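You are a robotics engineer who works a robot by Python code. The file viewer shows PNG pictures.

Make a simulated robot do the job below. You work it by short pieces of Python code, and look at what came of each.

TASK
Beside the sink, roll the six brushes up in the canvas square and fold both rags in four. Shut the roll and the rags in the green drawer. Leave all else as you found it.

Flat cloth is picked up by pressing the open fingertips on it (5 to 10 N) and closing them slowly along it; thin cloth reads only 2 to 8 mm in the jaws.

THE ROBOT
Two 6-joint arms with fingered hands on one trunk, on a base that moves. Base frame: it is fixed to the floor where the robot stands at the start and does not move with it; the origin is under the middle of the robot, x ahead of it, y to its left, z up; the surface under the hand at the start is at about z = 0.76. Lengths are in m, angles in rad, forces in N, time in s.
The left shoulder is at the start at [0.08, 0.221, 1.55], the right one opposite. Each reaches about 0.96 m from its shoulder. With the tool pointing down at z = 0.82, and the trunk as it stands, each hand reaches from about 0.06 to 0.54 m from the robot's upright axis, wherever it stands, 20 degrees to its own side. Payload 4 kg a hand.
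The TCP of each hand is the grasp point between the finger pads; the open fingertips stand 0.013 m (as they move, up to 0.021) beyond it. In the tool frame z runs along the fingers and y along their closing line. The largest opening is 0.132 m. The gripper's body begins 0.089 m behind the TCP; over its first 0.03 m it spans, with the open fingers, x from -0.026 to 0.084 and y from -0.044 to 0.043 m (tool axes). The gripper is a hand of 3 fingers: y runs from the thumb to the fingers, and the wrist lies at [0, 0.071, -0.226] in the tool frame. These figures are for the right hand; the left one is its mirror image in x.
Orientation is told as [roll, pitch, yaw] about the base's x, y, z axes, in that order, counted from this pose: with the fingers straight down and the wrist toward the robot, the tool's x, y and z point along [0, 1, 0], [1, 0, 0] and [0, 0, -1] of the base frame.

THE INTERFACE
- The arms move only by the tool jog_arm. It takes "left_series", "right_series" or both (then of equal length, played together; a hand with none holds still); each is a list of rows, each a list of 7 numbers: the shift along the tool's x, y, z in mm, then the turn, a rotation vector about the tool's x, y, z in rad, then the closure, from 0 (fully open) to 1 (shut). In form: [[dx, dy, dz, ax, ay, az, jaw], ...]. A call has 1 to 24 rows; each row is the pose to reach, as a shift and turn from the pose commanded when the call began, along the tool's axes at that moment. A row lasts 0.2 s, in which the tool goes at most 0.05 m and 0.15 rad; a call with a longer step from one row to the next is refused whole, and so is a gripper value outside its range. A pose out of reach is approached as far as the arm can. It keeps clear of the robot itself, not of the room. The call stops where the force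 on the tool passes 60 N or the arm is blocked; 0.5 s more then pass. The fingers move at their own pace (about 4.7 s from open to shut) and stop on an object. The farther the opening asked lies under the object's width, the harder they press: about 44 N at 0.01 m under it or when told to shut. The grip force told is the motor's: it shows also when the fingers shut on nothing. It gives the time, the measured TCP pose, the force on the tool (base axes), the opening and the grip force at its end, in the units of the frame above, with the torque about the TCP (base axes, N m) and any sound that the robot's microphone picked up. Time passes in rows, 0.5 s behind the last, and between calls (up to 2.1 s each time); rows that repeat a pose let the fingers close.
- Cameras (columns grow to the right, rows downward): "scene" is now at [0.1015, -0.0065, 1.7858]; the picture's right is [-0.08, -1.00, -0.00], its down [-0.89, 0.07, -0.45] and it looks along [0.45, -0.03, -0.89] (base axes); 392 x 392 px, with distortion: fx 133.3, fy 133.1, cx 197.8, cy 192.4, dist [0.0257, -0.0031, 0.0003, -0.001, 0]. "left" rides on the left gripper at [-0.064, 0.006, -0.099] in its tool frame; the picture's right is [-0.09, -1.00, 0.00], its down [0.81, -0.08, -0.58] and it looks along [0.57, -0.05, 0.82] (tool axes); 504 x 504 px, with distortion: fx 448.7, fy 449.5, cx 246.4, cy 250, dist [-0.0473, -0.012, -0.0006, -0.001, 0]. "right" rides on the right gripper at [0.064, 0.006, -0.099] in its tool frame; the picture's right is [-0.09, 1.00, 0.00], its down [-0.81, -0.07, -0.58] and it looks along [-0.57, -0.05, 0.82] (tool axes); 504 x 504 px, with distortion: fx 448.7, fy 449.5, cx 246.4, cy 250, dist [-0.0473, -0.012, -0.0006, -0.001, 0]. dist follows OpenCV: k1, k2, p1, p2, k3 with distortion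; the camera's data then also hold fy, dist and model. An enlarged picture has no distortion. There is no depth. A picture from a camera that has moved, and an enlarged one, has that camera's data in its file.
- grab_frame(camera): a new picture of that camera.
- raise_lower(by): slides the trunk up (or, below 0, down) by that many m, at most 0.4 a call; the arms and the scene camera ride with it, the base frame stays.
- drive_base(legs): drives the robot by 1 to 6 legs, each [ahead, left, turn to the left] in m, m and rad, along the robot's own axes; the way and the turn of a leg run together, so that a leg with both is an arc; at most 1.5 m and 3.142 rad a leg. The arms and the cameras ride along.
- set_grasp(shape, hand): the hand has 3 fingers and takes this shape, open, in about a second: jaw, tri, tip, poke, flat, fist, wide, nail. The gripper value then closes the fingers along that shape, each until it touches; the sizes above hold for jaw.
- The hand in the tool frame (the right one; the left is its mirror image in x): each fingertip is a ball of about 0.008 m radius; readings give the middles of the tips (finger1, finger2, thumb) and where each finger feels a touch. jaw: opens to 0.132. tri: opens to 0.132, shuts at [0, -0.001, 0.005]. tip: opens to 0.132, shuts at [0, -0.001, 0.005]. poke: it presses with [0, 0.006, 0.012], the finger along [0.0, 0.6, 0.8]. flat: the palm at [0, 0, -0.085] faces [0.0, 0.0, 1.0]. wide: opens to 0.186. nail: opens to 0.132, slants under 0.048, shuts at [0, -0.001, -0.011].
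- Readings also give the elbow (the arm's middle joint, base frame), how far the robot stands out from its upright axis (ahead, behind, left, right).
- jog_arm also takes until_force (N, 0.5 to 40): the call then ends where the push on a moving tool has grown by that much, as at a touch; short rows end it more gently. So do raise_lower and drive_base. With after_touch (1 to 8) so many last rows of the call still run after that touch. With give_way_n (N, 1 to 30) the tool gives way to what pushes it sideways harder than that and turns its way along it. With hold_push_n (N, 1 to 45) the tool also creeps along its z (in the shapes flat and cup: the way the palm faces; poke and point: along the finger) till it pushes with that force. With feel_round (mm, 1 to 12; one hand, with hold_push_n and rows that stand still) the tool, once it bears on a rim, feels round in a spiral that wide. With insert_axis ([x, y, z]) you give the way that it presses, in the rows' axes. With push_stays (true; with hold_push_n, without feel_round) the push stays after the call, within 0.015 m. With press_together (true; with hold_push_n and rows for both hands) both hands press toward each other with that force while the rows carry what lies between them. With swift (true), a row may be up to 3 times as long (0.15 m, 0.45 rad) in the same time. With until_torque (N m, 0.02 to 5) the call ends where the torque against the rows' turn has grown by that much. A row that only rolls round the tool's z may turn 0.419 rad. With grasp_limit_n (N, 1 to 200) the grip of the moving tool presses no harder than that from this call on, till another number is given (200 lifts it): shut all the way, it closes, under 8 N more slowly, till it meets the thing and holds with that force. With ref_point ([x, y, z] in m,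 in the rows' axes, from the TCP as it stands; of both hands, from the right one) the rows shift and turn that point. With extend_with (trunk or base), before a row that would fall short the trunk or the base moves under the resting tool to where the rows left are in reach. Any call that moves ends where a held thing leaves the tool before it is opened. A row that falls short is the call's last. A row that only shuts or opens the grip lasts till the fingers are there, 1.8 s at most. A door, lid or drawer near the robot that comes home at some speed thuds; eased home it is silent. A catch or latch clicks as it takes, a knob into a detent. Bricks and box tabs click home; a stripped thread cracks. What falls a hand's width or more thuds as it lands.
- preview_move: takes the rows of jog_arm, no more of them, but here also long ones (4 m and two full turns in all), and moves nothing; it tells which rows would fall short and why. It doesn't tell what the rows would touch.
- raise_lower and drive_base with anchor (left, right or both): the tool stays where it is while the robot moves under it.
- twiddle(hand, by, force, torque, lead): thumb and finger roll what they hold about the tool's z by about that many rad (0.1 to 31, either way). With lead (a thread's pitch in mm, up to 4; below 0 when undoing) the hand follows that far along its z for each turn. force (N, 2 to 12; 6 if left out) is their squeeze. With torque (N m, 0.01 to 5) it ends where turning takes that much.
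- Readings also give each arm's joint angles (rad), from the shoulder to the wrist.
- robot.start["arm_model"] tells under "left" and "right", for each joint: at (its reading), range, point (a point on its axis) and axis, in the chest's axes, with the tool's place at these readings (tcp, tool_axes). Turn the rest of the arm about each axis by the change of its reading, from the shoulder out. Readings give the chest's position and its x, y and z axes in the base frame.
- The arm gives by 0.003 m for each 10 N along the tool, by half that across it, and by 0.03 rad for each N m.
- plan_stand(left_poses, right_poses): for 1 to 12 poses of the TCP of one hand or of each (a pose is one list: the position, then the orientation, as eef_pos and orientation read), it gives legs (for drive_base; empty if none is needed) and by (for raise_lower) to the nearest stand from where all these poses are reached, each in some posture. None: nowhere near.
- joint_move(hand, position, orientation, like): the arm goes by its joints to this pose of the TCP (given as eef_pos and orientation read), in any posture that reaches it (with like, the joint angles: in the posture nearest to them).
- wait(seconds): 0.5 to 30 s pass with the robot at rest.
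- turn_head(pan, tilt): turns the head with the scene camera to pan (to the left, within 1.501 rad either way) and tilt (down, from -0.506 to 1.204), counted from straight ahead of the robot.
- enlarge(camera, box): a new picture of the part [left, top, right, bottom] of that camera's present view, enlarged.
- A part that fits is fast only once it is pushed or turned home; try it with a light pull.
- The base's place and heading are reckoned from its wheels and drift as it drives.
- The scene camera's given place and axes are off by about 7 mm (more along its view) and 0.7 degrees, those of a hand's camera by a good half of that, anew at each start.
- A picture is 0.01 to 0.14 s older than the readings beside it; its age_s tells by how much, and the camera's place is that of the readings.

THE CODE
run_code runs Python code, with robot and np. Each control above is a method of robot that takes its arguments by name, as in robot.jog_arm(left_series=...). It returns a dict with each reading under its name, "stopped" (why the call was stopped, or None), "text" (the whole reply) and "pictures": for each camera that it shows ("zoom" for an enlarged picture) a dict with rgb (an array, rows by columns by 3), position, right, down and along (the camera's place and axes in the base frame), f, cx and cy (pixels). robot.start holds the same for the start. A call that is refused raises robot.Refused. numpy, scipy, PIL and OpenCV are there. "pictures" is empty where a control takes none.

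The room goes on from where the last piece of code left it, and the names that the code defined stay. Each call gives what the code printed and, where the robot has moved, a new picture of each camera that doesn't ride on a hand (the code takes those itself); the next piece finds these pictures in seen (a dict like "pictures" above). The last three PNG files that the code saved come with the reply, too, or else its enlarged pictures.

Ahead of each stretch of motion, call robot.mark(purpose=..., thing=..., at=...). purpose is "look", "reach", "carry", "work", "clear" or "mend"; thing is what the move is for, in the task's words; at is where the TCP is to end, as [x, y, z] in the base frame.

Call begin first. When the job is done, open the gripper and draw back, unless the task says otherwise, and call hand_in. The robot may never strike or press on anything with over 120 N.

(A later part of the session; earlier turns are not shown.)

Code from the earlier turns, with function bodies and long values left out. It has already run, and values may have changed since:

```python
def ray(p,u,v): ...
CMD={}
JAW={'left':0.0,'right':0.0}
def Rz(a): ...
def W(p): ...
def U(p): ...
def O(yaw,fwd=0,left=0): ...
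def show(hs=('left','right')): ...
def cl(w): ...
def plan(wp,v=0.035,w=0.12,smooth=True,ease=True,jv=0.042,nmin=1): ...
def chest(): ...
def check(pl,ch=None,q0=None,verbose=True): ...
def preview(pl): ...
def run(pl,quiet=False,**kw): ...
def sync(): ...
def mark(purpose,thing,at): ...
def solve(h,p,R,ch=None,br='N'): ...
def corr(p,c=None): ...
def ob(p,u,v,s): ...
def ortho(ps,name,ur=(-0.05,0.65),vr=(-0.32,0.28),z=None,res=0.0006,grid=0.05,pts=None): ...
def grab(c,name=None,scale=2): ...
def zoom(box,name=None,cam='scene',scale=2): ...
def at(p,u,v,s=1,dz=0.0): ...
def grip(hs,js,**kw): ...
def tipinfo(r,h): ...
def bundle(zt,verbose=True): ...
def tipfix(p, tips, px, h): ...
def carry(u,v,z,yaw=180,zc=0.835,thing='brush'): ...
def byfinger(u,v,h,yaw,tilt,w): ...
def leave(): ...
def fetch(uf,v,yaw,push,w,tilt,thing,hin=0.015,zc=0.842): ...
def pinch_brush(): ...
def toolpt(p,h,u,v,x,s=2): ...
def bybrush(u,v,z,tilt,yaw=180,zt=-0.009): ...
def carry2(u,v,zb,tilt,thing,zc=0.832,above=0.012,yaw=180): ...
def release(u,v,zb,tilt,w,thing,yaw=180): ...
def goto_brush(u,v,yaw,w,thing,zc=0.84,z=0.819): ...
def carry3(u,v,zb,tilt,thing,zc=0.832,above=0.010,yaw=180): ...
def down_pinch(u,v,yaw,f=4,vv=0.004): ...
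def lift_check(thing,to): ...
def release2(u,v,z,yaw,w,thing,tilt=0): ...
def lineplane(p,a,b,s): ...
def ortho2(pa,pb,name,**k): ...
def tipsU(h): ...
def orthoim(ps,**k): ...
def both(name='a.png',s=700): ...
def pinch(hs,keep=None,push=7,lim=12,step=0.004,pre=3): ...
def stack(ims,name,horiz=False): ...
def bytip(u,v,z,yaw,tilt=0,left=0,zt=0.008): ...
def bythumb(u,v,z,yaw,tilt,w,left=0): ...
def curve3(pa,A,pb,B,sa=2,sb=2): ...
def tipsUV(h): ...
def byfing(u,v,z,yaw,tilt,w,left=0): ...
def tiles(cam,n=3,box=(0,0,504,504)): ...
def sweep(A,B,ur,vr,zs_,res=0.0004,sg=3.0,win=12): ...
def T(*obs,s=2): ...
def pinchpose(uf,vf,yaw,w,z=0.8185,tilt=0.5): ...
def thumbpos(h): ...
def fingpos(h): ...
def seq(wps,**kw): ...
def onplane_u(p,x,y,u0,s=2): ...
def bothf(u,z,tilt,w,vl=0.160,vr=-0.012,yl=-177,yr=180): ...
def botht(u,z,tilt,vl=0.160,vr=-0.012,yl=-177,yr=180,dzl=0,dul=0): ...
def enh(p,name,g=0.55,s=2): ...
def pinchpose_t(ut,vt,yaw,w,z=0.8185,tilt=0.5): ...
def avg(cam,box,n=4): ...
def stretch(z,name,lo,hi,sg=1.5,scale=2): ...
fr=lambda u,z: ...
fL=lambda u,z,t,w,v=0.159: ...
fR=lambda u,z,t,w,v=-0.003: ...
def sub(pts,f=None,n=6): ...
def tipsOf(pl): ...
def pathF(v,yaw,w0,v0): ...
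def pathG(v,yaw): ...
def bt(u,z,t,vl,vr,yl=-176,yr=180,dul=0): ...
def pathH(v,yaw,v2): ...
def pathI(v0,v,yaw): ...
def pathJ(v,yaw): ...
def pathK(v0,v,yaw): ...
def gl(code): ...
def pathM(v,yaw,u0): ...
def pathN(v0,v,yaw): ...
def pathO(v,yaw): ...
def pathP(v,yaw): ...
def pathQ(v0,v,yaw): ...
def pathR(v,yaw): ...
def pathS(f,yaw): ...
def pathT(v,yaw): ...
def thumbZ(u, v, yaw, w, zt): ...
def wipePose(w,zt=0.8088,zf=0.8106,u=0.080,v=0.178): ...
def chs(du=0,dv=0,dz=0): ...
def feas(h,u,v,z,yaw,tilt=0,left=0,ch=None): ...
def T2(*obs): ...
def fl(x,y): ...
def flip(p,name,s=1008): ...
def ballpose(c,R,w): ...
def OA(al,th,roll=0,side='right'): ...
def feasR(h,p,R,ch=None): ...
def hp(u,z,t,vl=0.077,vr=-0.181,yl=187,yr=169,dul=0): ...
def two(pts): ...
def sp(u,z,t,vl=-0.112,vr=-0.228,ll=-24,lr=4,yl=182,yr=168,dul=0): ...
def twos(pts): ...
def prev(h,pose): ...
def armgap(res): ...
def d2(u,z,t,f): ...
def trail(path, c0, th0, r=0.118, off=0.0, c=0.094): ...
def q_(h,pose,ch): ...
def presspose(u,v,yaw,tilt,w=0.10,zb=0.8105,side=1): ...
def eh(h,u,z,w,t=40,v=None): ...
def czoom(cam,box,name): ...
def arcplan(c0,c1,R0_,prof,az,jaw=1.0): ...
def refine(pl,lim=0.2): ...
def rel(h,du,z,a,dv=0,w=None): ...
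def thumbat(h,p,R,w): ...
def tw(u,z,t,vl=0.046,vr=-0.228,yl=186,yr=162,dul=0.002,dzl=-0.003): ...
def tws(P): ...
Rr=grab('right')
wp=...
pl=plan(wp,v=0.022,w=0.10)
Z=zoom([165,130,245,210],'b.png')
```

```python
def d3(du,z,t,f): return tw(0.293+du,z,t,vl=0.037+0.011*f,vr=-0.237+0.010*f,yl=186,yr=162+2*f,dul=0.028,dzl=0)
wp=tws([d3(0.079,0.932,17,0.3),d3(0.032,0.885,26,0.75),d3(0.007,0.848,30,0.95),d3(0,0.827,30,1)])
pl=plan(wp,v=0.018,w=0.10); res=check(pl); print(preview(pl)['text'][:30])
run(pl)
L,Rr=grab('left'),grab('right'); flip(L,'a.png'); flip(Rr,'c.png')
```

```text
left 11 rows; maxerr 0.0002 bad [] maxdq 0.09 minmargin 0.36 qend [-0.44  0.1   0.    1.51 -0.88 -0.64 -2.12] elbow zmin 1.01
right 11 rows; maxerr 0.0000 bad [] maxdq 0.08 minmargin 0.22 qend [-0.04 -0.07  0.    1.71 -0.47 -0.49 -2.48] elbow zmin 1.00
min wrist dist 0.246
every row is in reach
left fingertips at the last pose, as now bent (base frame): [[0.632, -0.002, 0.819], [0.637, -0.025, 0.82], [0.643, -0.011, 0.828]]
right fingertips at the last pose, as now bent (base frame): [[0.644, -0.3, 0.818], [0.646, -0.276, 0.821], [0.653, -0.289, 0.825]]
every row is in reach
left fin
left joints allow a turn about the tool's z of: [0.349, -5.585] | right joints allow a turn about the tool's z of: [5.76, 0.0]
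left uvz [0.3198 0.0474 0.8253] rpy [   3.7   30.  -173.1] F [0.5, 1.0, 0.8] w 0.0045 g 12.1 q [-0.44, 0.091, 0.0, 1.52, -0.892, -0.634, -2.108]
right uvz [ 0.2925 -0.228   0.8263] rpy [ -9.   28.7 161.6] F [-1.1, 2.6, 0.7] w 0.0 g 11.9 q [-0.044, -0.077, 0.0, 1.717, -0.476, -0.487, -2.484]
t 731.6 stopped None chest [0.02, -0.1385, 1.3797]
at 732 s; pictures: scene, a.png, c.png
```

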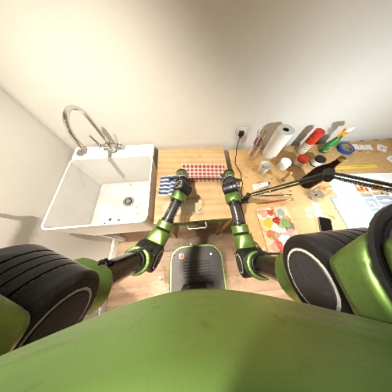

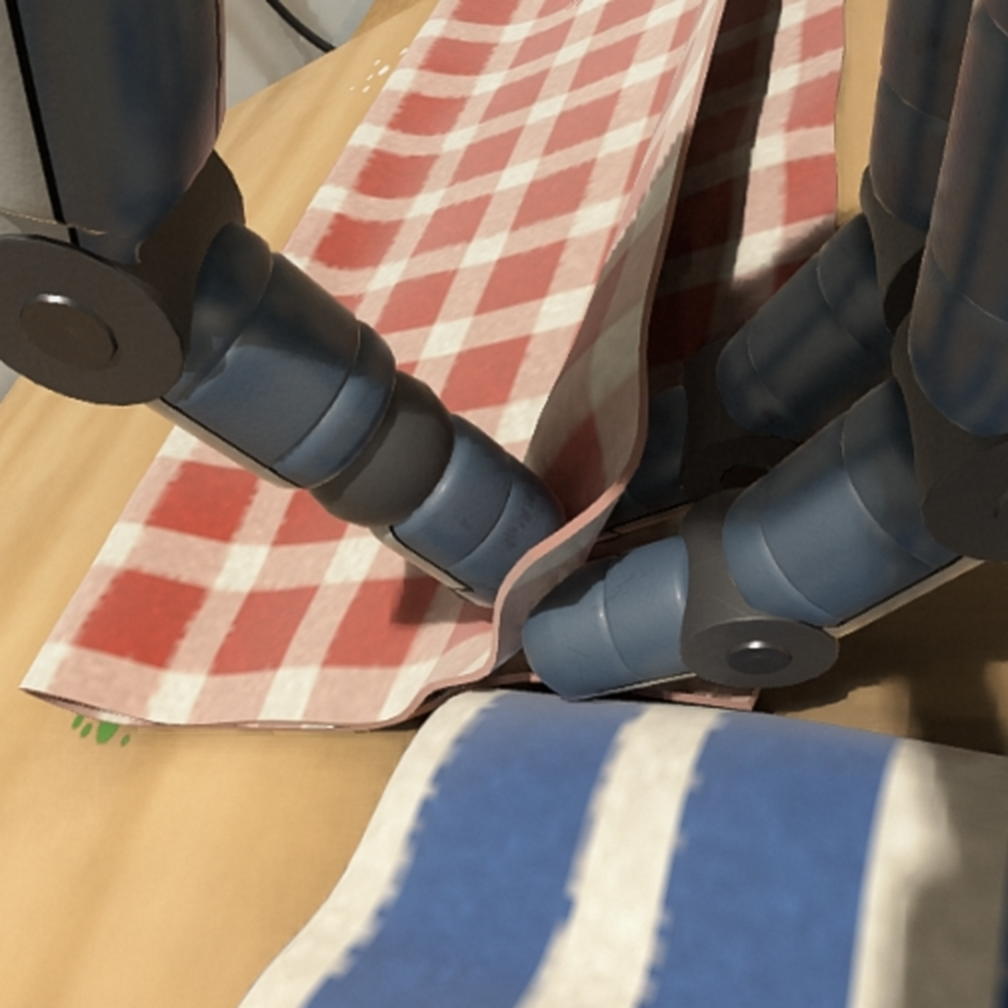

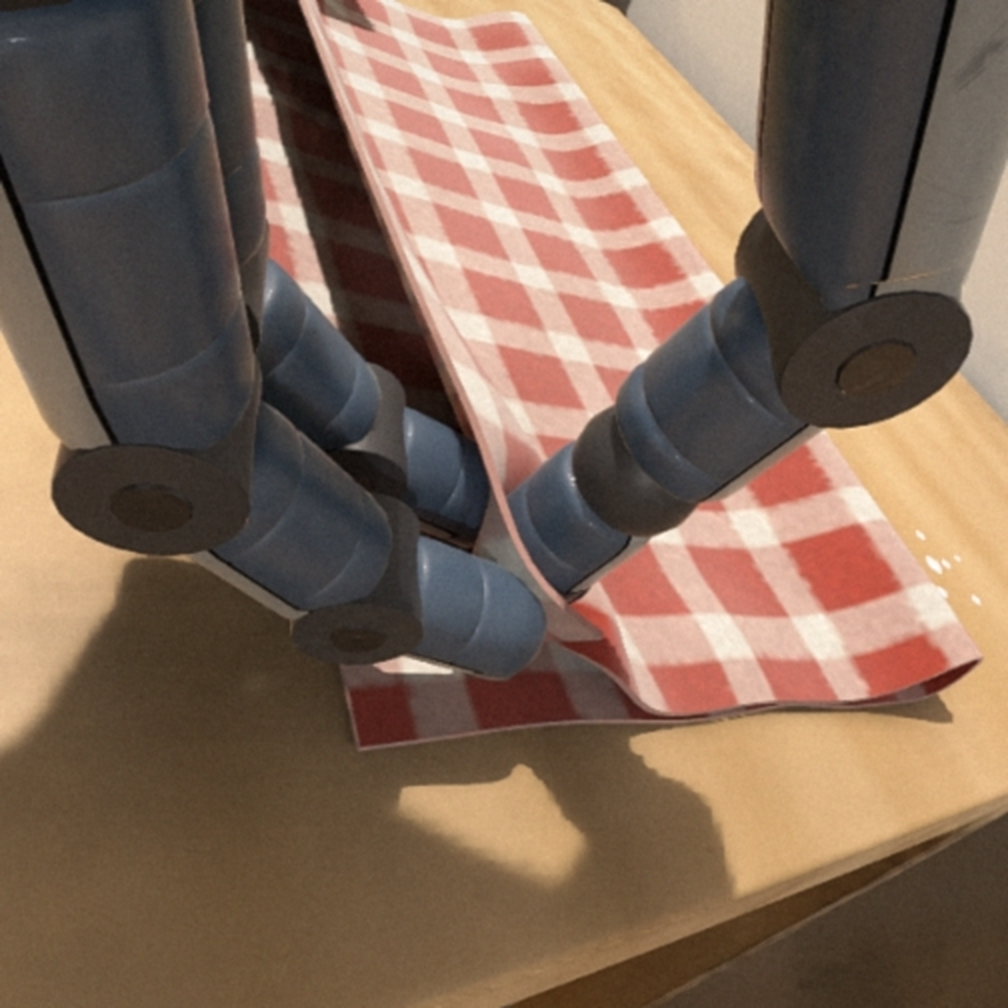

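```python
wp={}
for h,yaw,dz,dv in (('left',186,0.003,-0.002),('right',164,0,0)):
    t=tipsU(h); f=(t[0]+t[1])/2; print(h,np.round(f,4))
    wp[h]=[byfing(f[0]-0.006,f[1]+dv,0.8155+dz,yaw,30,0.011),byfing(f[0]-0.022,f[1]+2*dv,0.8145+dz,yaw,30,0.028),byfing(f[0]-0.036,f[1]+2*dv,0.85,yaw,28,0.038)]
pl=plan(wp,v=0.012,w=0.10); res=check(pl)
mark('clear','red rag',wp['right'][-1][0])
run(pl)
L,Rr=grab('left'),grab('right'); flip(L,'a.png'); flip(Rr,'c.png');Z=zoom([160,140,240,220],'b.png')
```

```text
left [0.3155 0.0469 0.819 ]
right [ 0.2919 -0.2266  0.8187]
left 10 rows; maxerr 0.0001 bad [] maxdq 0.05 minmargin 0.71 qend [-0.46  0.07  0.    1.68 -0.74 -0.77 -2.29] elbow zmin 1.01
right 10 rows; maxerr 0.0001 bad [] maxdq 0.04 minmargin 0.36 qend [-0.02 -0.1   0.    1.86 -0.34 -0.63 -2.64] elbow zmin 1.00
min wrist dist 0.250
left joints allow a turn about the tool's z of: [0.349, -2.269] | right joints allow a turn about the tool's z of: [2.269, -0.175]
left uvz [0.2996 0.0459 0.8661] rpy [   3.3   28.  -173.3] F [0.5, 0.9, 0.6] w 0.0374 g 0.0 q [-0.459, 0.058, 0.0, 1.696, -0.747, -0.77, -2.283]
right uvz [ 0.2767 -0.2352  0.8663] rpy [ -8.5  26.6 161.8] F [-1.3, 2.0, -0.4] w 0.0378 g 0.0 q [-0.023, -0.101, 0.0, 1.876, -0.332, -0.637, -2.644]
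t 734.2 stopped None chest [0.02, -0.1385, 1.3797]
at 734 s; pictures: scene, a.png, c.png, b.png
```

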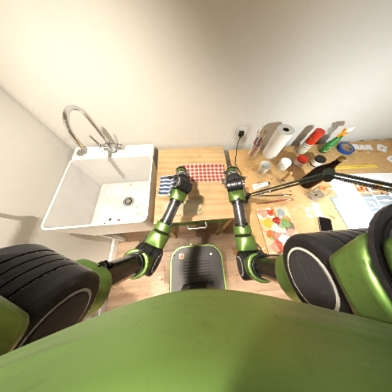

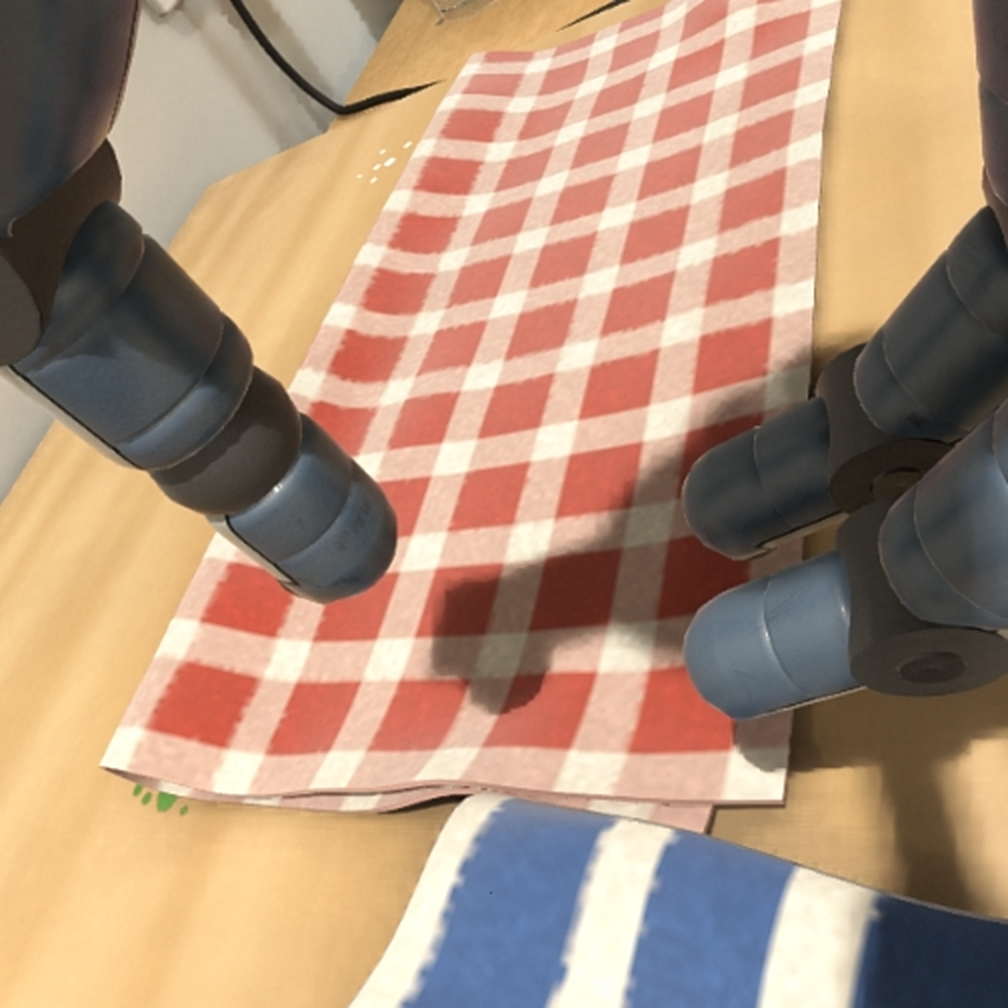

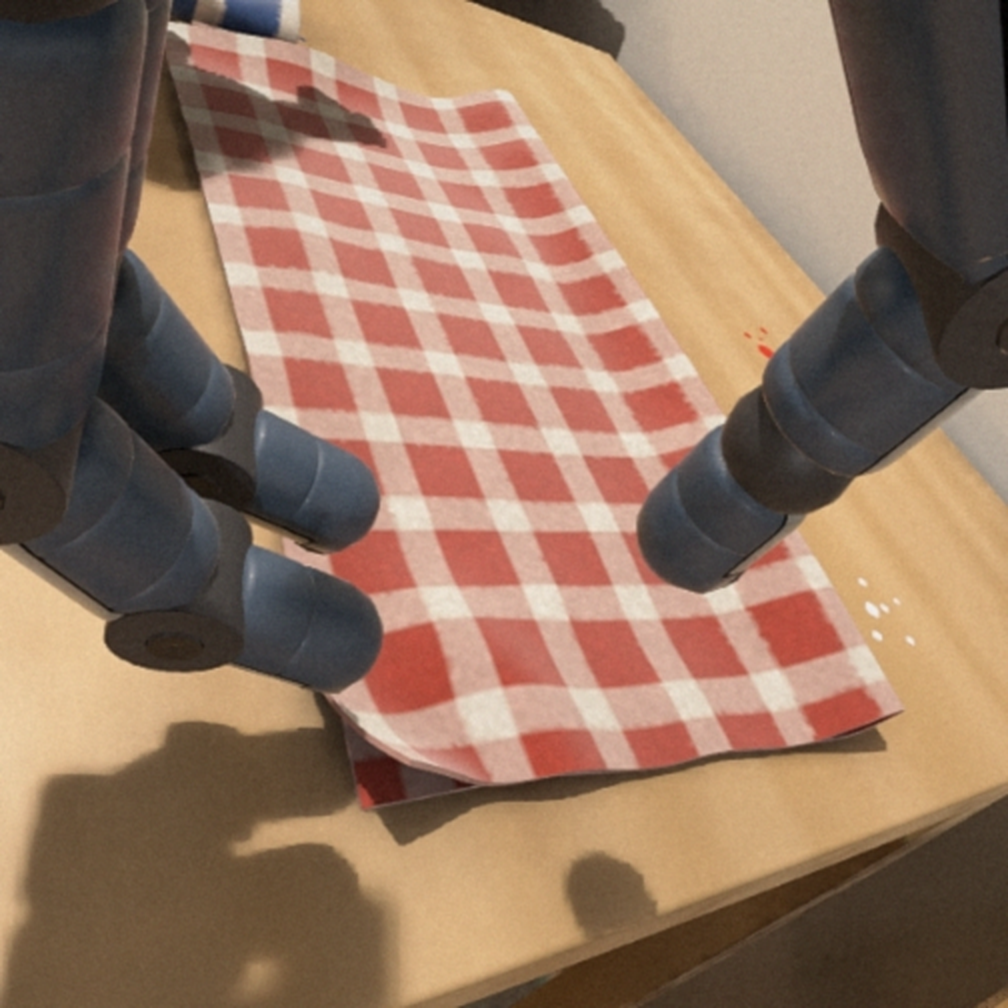

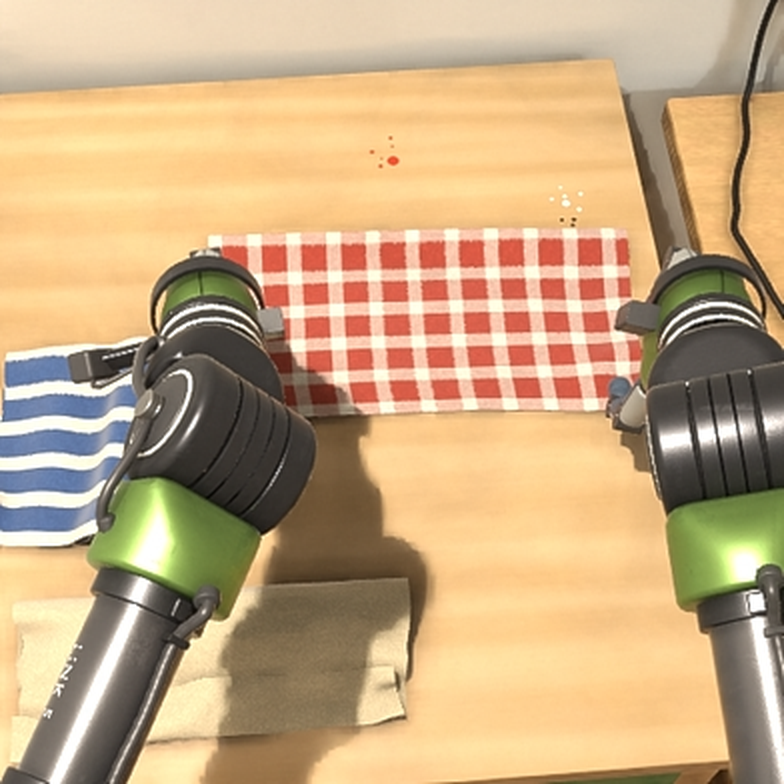

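```python
A=at(Rr,*fl(361,808),2,0.002); B=at(Rr,*fl(902,712),2,0.008); print(np.round(A,4),np.round(B,4), np.round(at(L,*fl(102,767),2,0.005),4), np.round(at(L,*fl(785,803),2,0.005),4))
e=(B-A)[:2]; ln=np.linalg.norm(e); e/=ln; n=np.array([-e[1],e[0]]); az=np.degrees(np.arctan2(e[1],e[0])); print(ln,az)
c=(A[:2]+B[:2])/2+n*0.044-e*0.002; yaw0=180+az-5.9; print(c,yaw0)
P0=presspose(c[0],c[1],yaw0,0,zb=0.8175); P1=presspose(c[0]-0.014,c[1]-0.012,yaw0-2,9,w=0.085,zb=0.85)
print(feasR('right',U(P0[0]),P0[1]))
wp={'right':[P1,P0],'left':[(W([0.21,0.09,0.93]),O(187,30,-5),cl(0.06)),(W([0.12,0.11,0.93]),O(187,32,-10),cl(0.075))]}
pl=plan(wp,v=0.025,w=0.11); res=check(pl); tx=preview(pl)['text']; print(tx[:40])
if tx.startswith('every'):
    mark('reach','right end of the half-folded red rag',P0[0])
    r=run(pl); tipinfo(r,'right')
    Rr=grab('right'); flip(Rr,'a.png'); Z=zoom([160,140,240,220],'b.png')
```

```text
[ 0.2728 -0.2461  0.802 ] [ 0.4305 -0.253   0.808 ] [0.4585 0.0556 0.805 ] [0.283  0.0575 0.805 ]
0.15782259370727866 -2.5201584323058728
[ 0.35157811 -0.20550006] 171.57984156769413
(0.11, 1.31)
right 14 rows; maxerr 0.0002 bad [] maxdq 0.07 minmargin 0.10 qend [-0.07  0.38  0.    1.31 -0.16 -1.01 -2.89] elbow zmin 1.00
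left 14 rows; maxerr 0.0001 bad [] maxdq 0.08 minmargin 0.24 qend [-0.45 -0.5   0.    2.33 -0.65 -0.72 -2.23] elbow zmin 1.00
min wrist dist 0.256
every row is in reach
left fingertips at the last pose, as now bent (base frame): [[0.41, 0.029, 0.907], [0.414, 0.006, 0.913], [0.456, 0.032, 0.939]]
right fingertips at the last pose, as now bent (base frame): [[0.674, -0.266, 0.816], [0.675, -0.242, 0.816], [0.729, -0.255, 0.817]]
every row is in reach
left fingertips at
left joints allow a turn about the tool's z of: [0.175, -1.745] | right joints allow a turn about the tool's z of: [2.094, 0.0]
right uvz [ 0.3518 -0.1999  0.8216] rpy [-1.000e-01 -1.000e-01  1.713e+02] F [-0.3, 0.8, -0.4] w 0.1002 g 0.1 q [-0.066, 0.368, 0.0, 1.326, -0.159, -1.014, -2.89]
left uvz [0.1184 0.1112 0.9279] rpy [  15.4   30.4 -168.7] F [0.5, 0.9, 0.5] w 0.0742 g 0.2 q [-0.457, -0.52, 0.0, 2.332, -0.679, -0.707, -2.203]
t 737.4 stopped None chest [0.0196, -0.1378, 1.3797]
right tips z-ZT [0.0177, 0.0163, 0.0169] tool [[0.0123, 0.0575, 0.004], [-0.0124, 0.0572, 0.0054], [0.0, -0.0588, 0.0046]] touch None meanF None
at 737 s; pictures: scene, a.png, b.png
```

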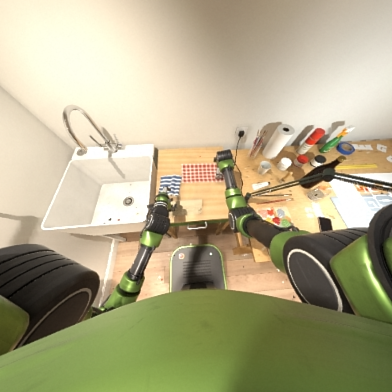

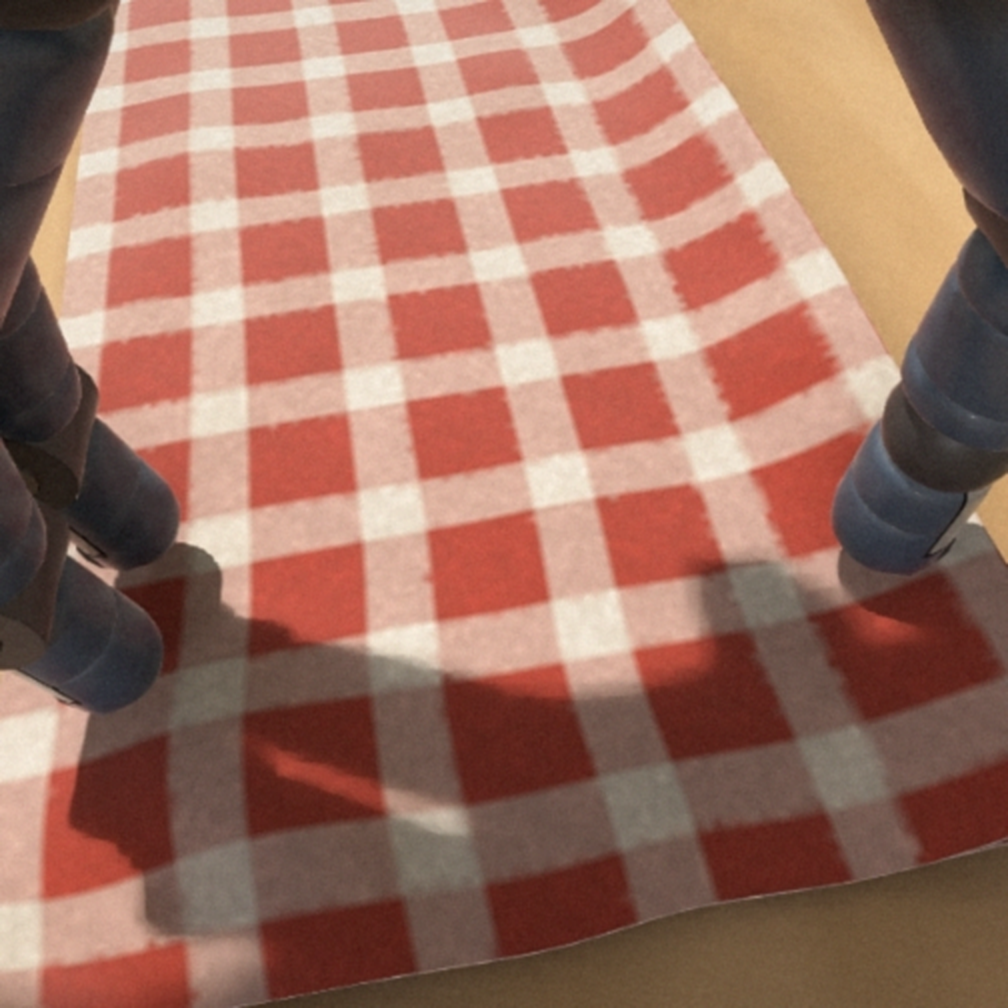

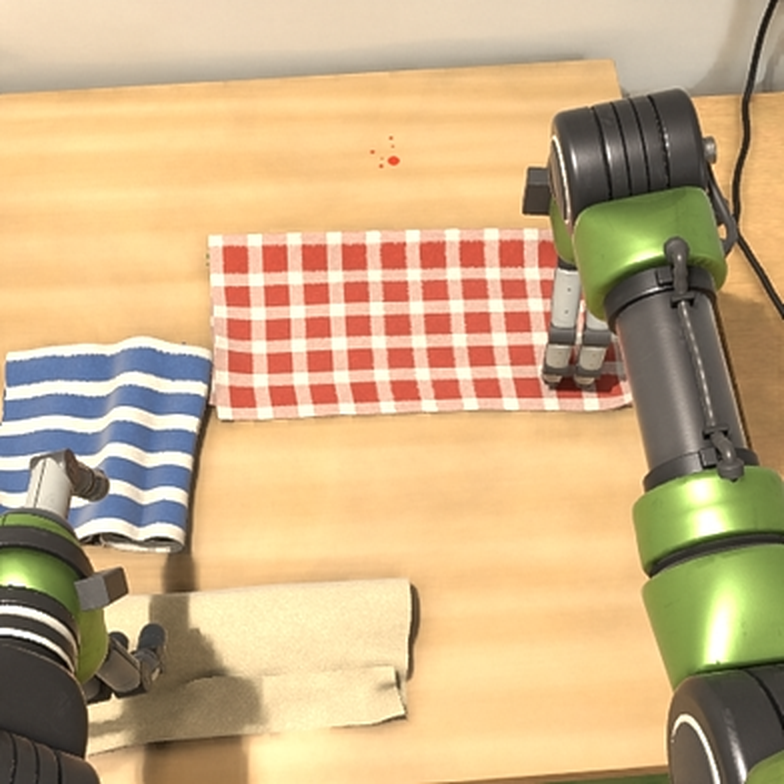

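```python
mark('work','red rag: slide its short end to the bench edge',W([0.025,-0.163,0.816]))
r=run(plan({'right':[presspose(c[0],c[1],yaw0,0,zb=0.8085)]},v=0.0035,ease=False),until_force=4,quiet=True); tipinfo(r,'right'); show('right')
pl=plan({'right':[presspose(0.30,-0.217,yaw0-17,0),presspose(0.23,-0.212,yaw0-40,3),presspose(0.13,-0.188,yaw0-67,9),presspose(0.022,-0.163,yaw0-90,14)]},v=0.018,w=0.07)
rows_=pl['right']; check(pl); k=13
c0=(CMD['right'][0],CMD['right'][1],JAW['right'])
r=run({'right':[c0]*2+rows_[:k]},hold_push_n=5,grasp_limit_n=1); tipinfo(r,'right')
Rr=grab('right'); flip(Rr,'a.png'); Z=zoom([160,140,245,225],'b.png')
```

```text
right joints allow a turn about the tool's z of: [2.094, 0.0] | stopped in row 3 (right hand): the force on the tool changed by as much as was asked; the commanded pose now lies on the row's line, as far along as the tool got
right tips z-ZT [0.0111, 0.0109, 0.0111] tool [[0.0118, 0.0577, 0.0048], [-0.0126, 0.0576, 0.005], [0.0, -0.0588, 0.0046]] touch None meanF None
right uvz [ 0.3525 -0.1999  0.8158] rpy [-1.000e-01 -1.000e-01  1.713e+02] F [-0.2, 0.9, 0.0] w 0.1005 g 0.0 q [-0.066, 0.372, 0.0, 1.306, -0.161, -0.997, -2.887]
t 738.9 stopped stopped in row 3 (right hand): the force on the tool changed by as much as was asked; the commanded pose now lies on the row's line, as far along as the tool got chest [0.0197, -0.1379, 1.3796]
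right 25 rows; maxerr 0.0001 bad [] maxdq 0.10 minmargin 0.05 qend [-0.54 -0.35  0.    2.09 -0.7  -1.96 -1.01] elbow zmin 1.00
right joints allow a turn about the tool's z of: [0.873, -0.873]
right uvz [ 0.2072 -0.2035  0.8149] rpy [ -3.6  -1.1 123.5] F [2.7, 0.8, 8.4] w 0.1002 g 0.0 q [-0.171, 0.044, 0.0, 1.738, -0.593, -1.442, -1.99]
t 742.5 stopped None chest [0.0182, -0.1378, 1.3798]
right tips z-ZT [0.0102, 0.0118, 0.0092] tool [[0.0121, 0.0579, 0.005], [-0.0126, 0.0576, 0.005], [0.0, -0.0588, 0.0046]] touch None meanF None
at 743 s; pictures: scene, a.png, b.png
```

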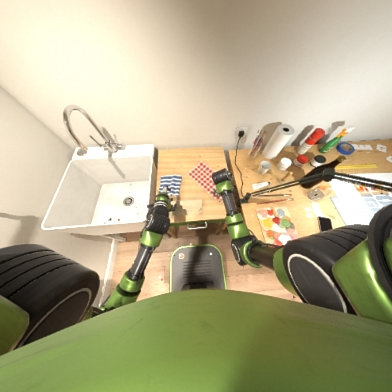

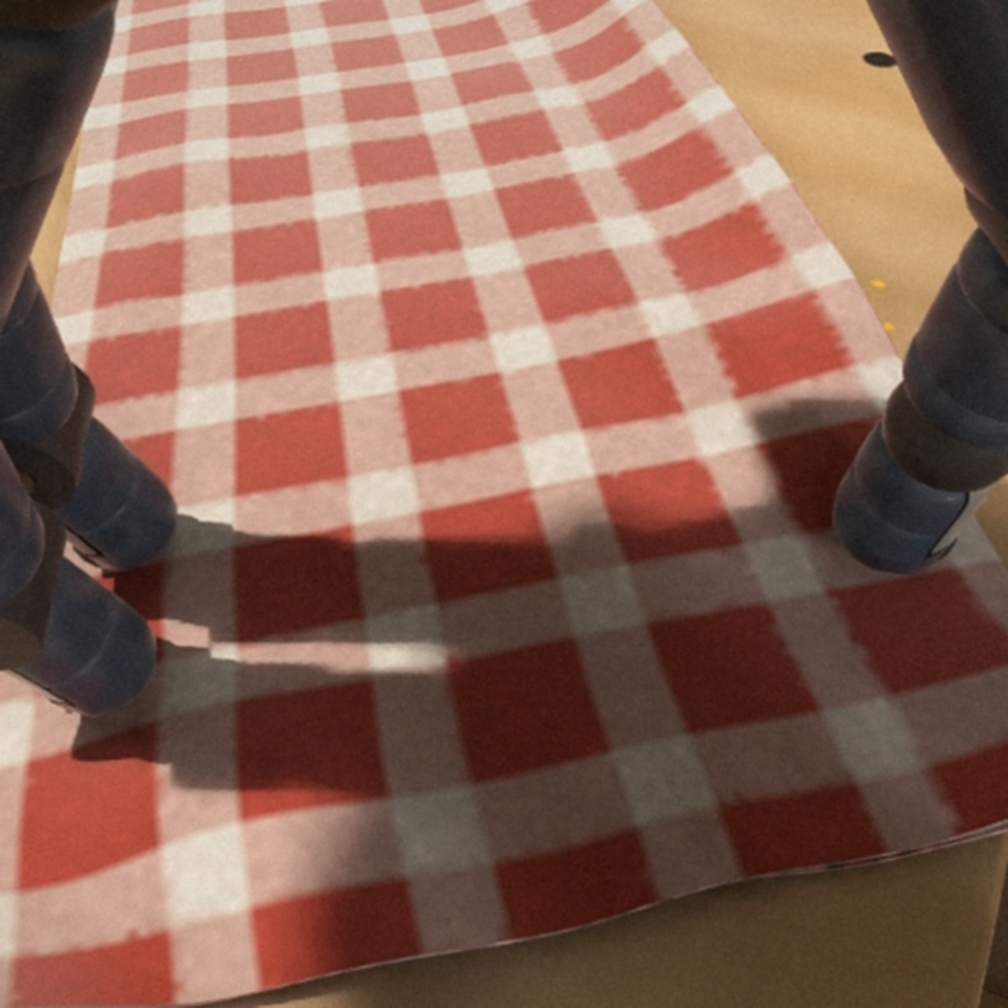

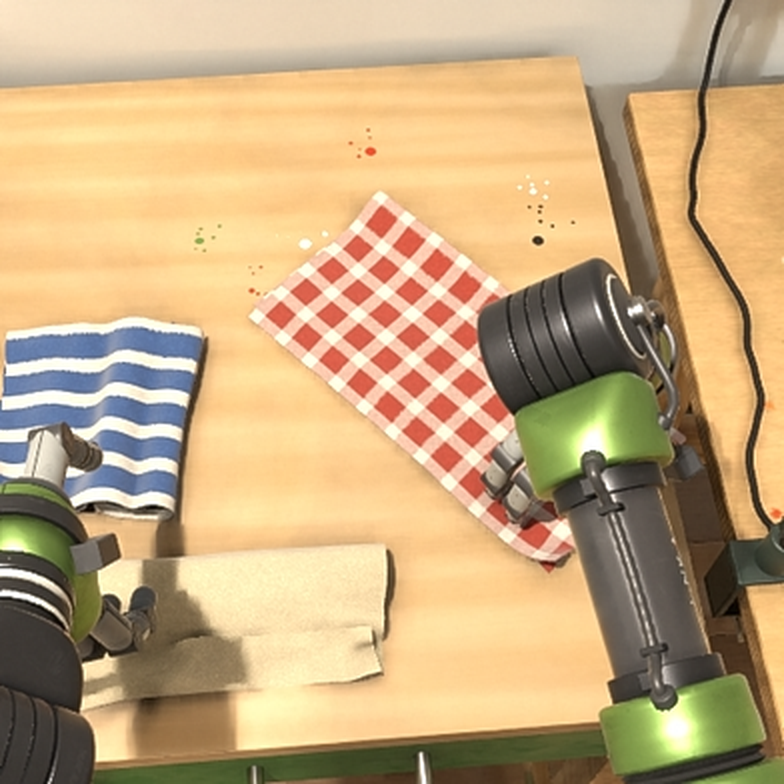

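```python
r=run({'right':rows_[k:]},hold_push_n=4,grasp_limit_n=1); tipinfo(r,'right')
Rr=grab('right'); flip(Rr,'a.png'); Z=zoom([185,165,250,230],'b.png')
for p in [(200,960),(620,880),(1000,760)]: print(p)
print(np.round(at(Z,400,400,2,0),3))
```

```text
right joints allow a turn about the tool's z of: [0.0, -1.92]
right uvz [ 0.0294 -0.1621  0.8155] rpy [-14.4  -1.8  81.7] F [4.5, 0.7, 18.5] w 0.1002 g 0.9 q [-0.548, -0.344, 0.0, 2.091, -0.702, -1.955, -0.99]
t 745.5 stopped None chest [0.0175, -0.1377, 1.3797]
right tips z-ZT [0.009, 0.0151, 0.0093] tool [[0.0118, 0.0606, 0.0056], [-0.0127, 0.0563, 0.0055], [-0.001, -0.0599, 0.0047]] touch [None, None, [0.0054, -0.0679, 0.0138]] meanF None
(200, 960)
(620, 880)
(1000, 760)
[ 0.15  -0.171  0.8  ]
at 746 s; pictures: scene, a.png, b.png
```

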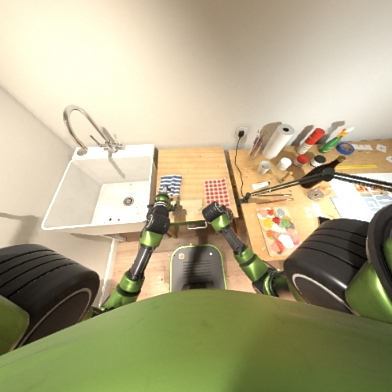

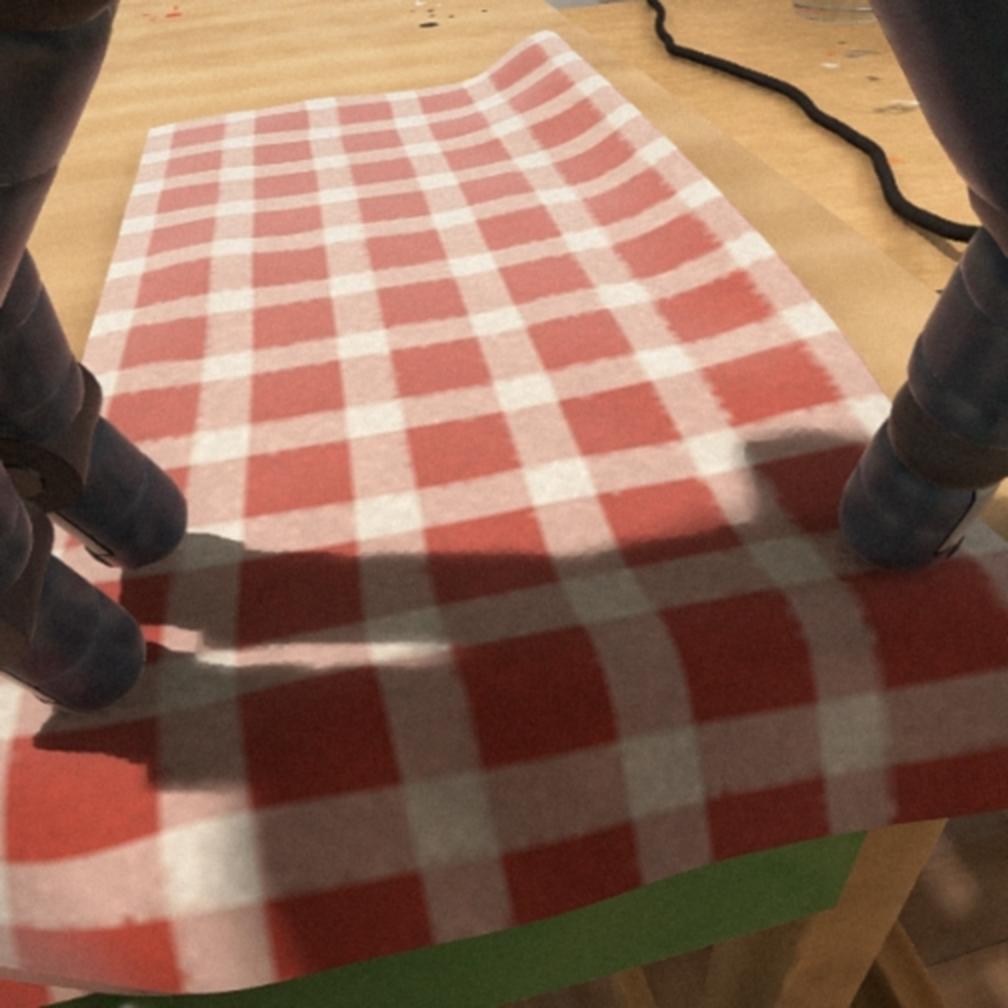

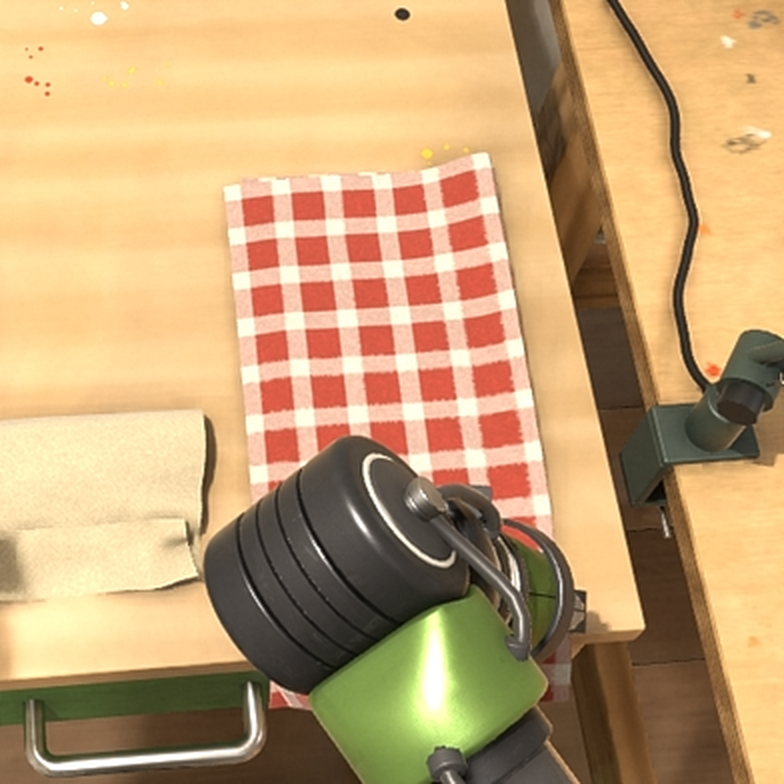

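```python
print(np.round(at(Z,570,698,2,-0.012),4),np.round(at(Z,270,708,2,-0.015),4),np.round(at(Z,224,186,2,0.002),4),np.round(at(Z,489,153,2,0.008),4))
mark('reach','two corners of the red rag\'s short end',eh('right',-0.002,0.81,0.0)[0])
p,R=CMD['right']
run({'right':[(p+np.array([0,0,0.012]),R,JAW['right']),(p+np.array([-0.002,0,0.028]),Rz(np.radians(3))@R,JAW['right'])]},quiet=True); sync()
def eh(h,u,z,w,t=40,v=None):
    if h=='left': return byfing(u,-0.109 if v is None else v,z,181,t,w,-19)
    return byfing(u,-0.218 if v is None else v,z,167,t,w,-1)
wp={'right':[(W([0.015,-0.17,0.852]),O(95,19),cl(0.098)),(W([-0.012,-0.195,0.865]),O(130,30),cl(0.088)),eh('right',-0.05,0.80,0.08),eh('right',-0.04,0.765,0.08)],
    'left':[(W([0.10,0.09,0.925]),O(186,33,-11),cl(0.076)),(W([0.04,0.0,0.90]),O(184,36,-15),cl(0.078)),eh('left',-0.052,0.805,0.08,v=-0.098),eh('left',-0.044,0.765,0.08)]}
pl=refine(plan(wp,v=0.028,w=0.12)); res=check(pl); print(armgap(res)); tx=preview(pl)['text']; print(tx[:30])
if tx.startswith('every'):
    r=run(pl,grasp_limit_n=14)
    L,Rr=grab('left'),grab('right'); flip(L,'a.png'); flip(Rr,'c.png'); Z=zoom([180,195,240,255],'b.png')
    for h in ('left','right'): print(h,[np.round(t,4) for t in tipsU(h)], np.round(U(CMD[h][0]),4))
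```

```text
[-0.0179 -0.2356  0.788 ] [-0.0101 -0.082   0.785 ] [ 0.2936 -0.088   0.802 ] [ 0.3005 -0.2457  0.808 ]
!! off right 0.0053 0.005
right joints allow a turn about the tool's z of: [0.0, -1.745] | stopped in row 2 (right hand): the held thing left the tool; the commanded pose is now the measured one
right 17 rows; maxerr 0.0002 bad [] maxdq 0.17 minmargin 0.07 qend [-0.37 -0.86  0.    1.99 -1.95 -0.56 -0.89] elbow zmin 1.02
left 17 rows; maxerr 0.0001 bad [] maxdq 0.11 minmargin 0.24 qend [-1.46 -0.28  0.    1.69 -1.46 -1.3  -1.12] elbow zmin 1.01
min wrist dist 0.167
0.143
every row is in reach
left fingertips at the last pose, as now bent (base frame): [[0.3, -0.201, 0.763], [0.3, -0.224, 0.77], [0.367, -0.192, 0.824]]
right fingertips at the last pose, as now bent (base frame): [[0.307, -0.331, 0.756], [0.308, -0.307, 0.76], [0.397, -0.334, 0.832]]
every row is in reach
left fin
left joints allow a turn about the tool's z of: [1.222, -4.538] | right joints allow a turn about the tool's z of: [3.142, 0.0]
right uvz [-0.0066 -0.2287  0.7986] rpy [ -9.8  39.  163.4] F [-1.8, 2.4, 0.9] w 0.079 g 0.0 q [-0.408, -0.866, 0.0, 1.995, -1.922, -0.59, -0.908]
left uvz [-0.0103 -0.1017  0.799 ] rpy [  23.2   38.9 -170.7] F [1.2, 0.0, 1.2] w 0.079 g 0.1 q [-1.477, -0.279, 0.0, 1.688, -1.461, -1.316, -1.126]
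t 752.3 stopped None chest [0.0174, -0.139, 1.3797]
left [array([-0.0426, -0.0976,  0.7625]), array([-0.0446, -0.1206,  0.77  ]), array([ 0.0292, -0.0967,  0.8256])] [-0.0102 -0.1014  0.7986]
right [array([-0.0412, -0.2298,  0.7621]), array([-0.0386, -0.206 ,  0.7654]), array([ 0.0325, -0.2397,  0.8273])] [-0.0074 -0.2284  0.7991]
at 752 s; pictures: scene, a.png, c.png, b.png
```

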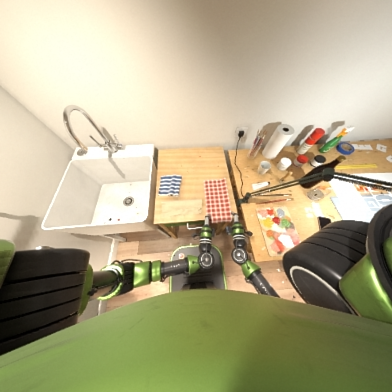

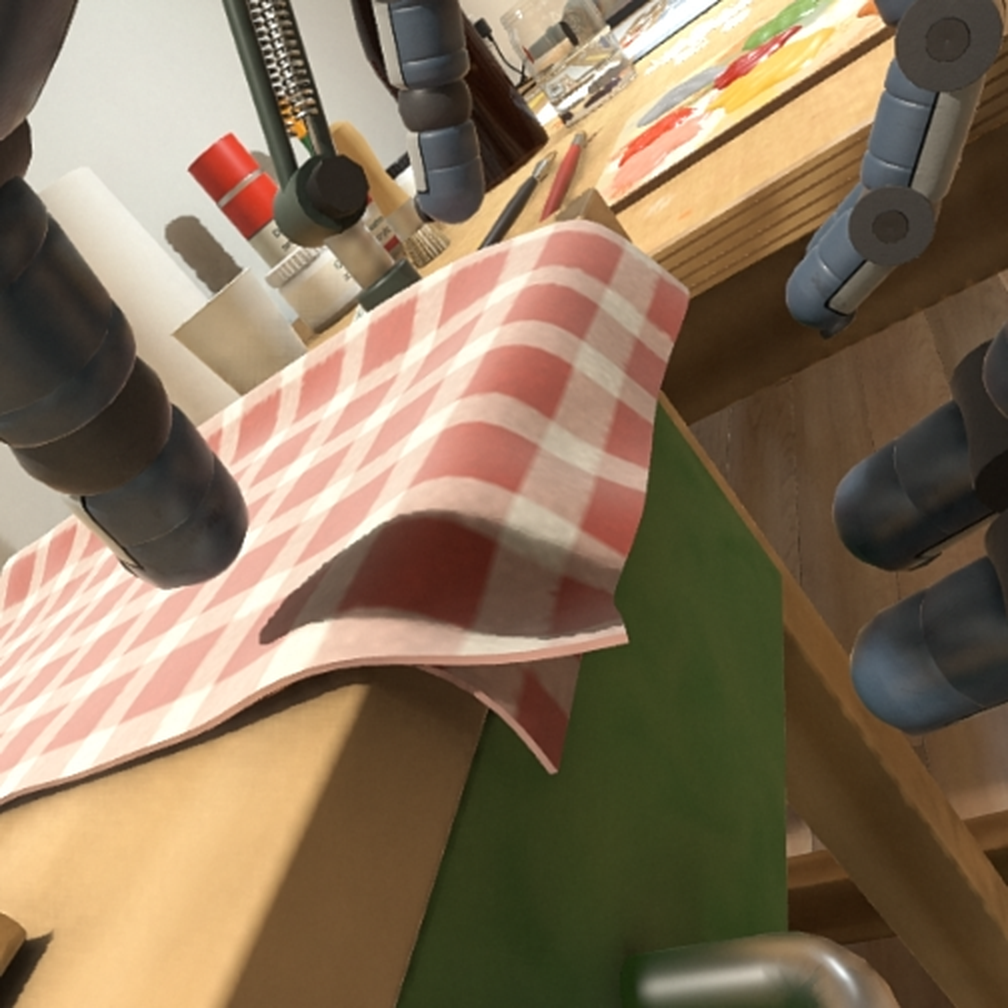

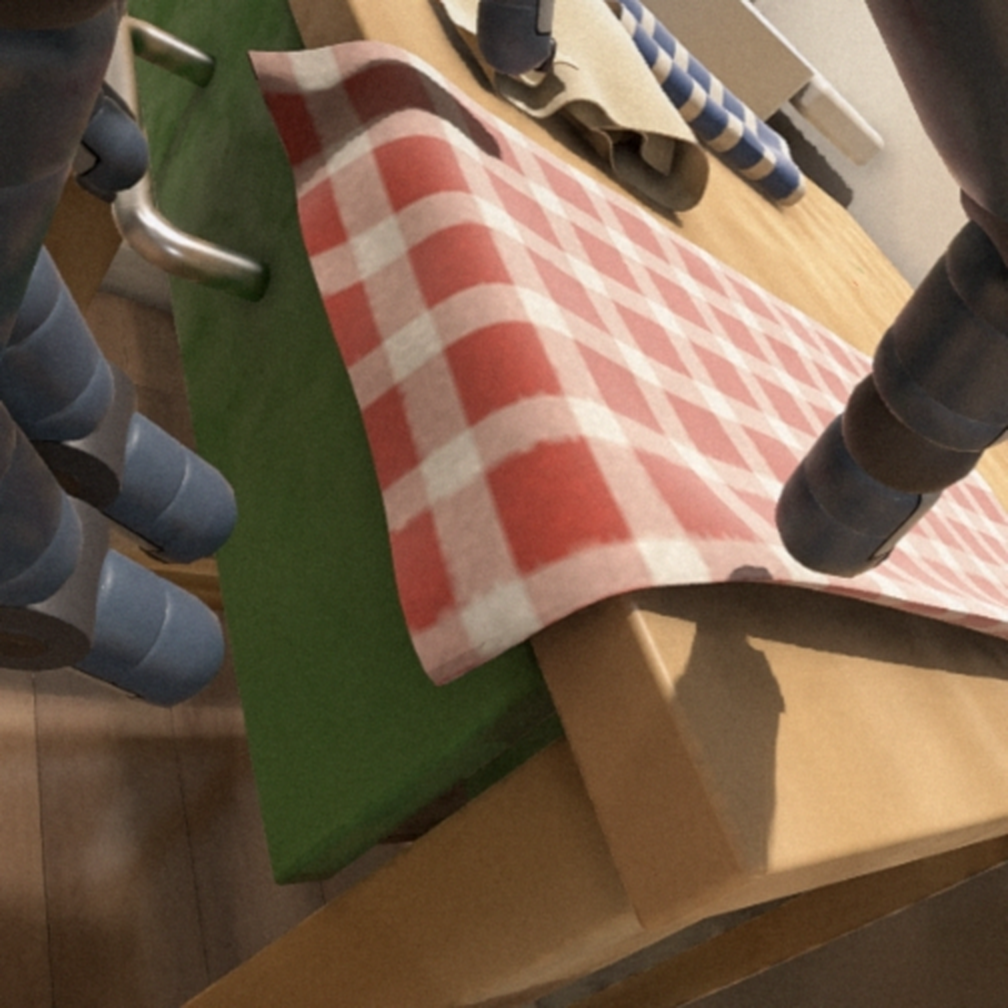

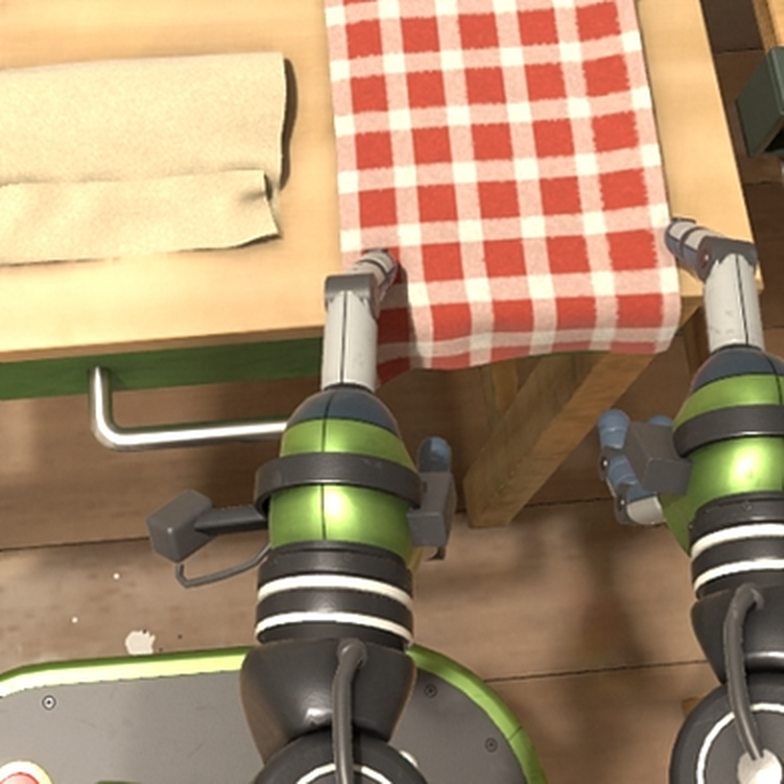

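```python
print('spine',T2((L,*fl(690,290),2),(Rr,*fl(440,685),2),(Z,668,350,2)))
print('top corner',T2((L,*fl(628,640),2),(Rr,*fl(248,50),2)))
curve3(L,[fl(615,595),fl(642,520),fl(655,425),fl(668,360)],Rr,[(248,50),(265,90),(293,170),(305,250),(345,365),(365,420),(388,520),(410,630),(440,685)] and [fl(*p) for p in [(248,50),(265,90),(293,170),(305,250),(345,365),(365,420),(388,520),(410,630),(440,685)]])
def atv(pic,x,y,v):
    q=corr(pic); dr=ray(q,(x+.5)/2-.5,(y+.5)/2-.5); dr=np.array(dr[-1] if isinstance(dr,tuple) else dr); o=U(q['position']); d=U(q['position']+dr)-o; return np.round(o+d*(v-o[1])/d[1],4)
for v in (-0.084,-0.088): print('bot corner',atv(L,*fl(555,772),v))
for v in (-0.10,-0.11): print('bot edge',atv(L,*fl(580,660),v))
```

```text
spine (array([-0.0055, -0.2369,  0.7722]), [[0.5, -0.9], [5.6, 3.6], [1.6, -1.3]])
top corner (array([-0.0206, -0.0878,  0.7897]), [[0.1, -0.0], [0.1, 0.0]])
(392, 412) [([-0.0079, -0.1119, 0.7794], [714.0, 838.0], np.float64(0.1)), ([-0.0077, -0.1121, 0.7792], [714.0, 837.0], np.float64(0.1)), ([0.0176, -0.152, 0.7514], [647.0, 602.0], np.float64(0.1))]
(365, 487) [([-0.0211, -0.1078, 0.7917], [743.0, 920.0], np.float64(0.1)), ([-0.021, -0.1079, 0.7917], [743.0, 919.0], np.float64(0.1)), ([-0.0085, -0.1318, 0.7774], [705.0, 779.0], np.float64(0.1))]
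(352, 582) [([-0.02, -0.1324, 0.7916], [719.0, 853.0], np.float64(0.1)), ([-0.0199, -0.1327, 0.7915], [719.0, 851.0], np.float64(0.1)), ([-0.0182, -0.1366, 0.7896], [713.0, 829.0], np.float64(0.1))]
(339, 647) [([-0.0234, -0.1443, 0.7952], [715.0, 840.0], np.float64(0.2)), ([-0.0233, -0.1445, 0.7951], [714.0, 838.0], np.float64(0.2)), ([-0.0232, -0.1448, 0.795], [714.0, 837.0], np.float64(0.2))]
bot corner [-0.0013 -0.084   0.7766]
bot corner [ 0.0027 -0.088   0.7725]
bot edge [-0.0041 -0.1     0.7796]
bot edge [ 0.0036 -0.11    0.7717]
at 752 s; pictures: none, as the robot has not moved
```

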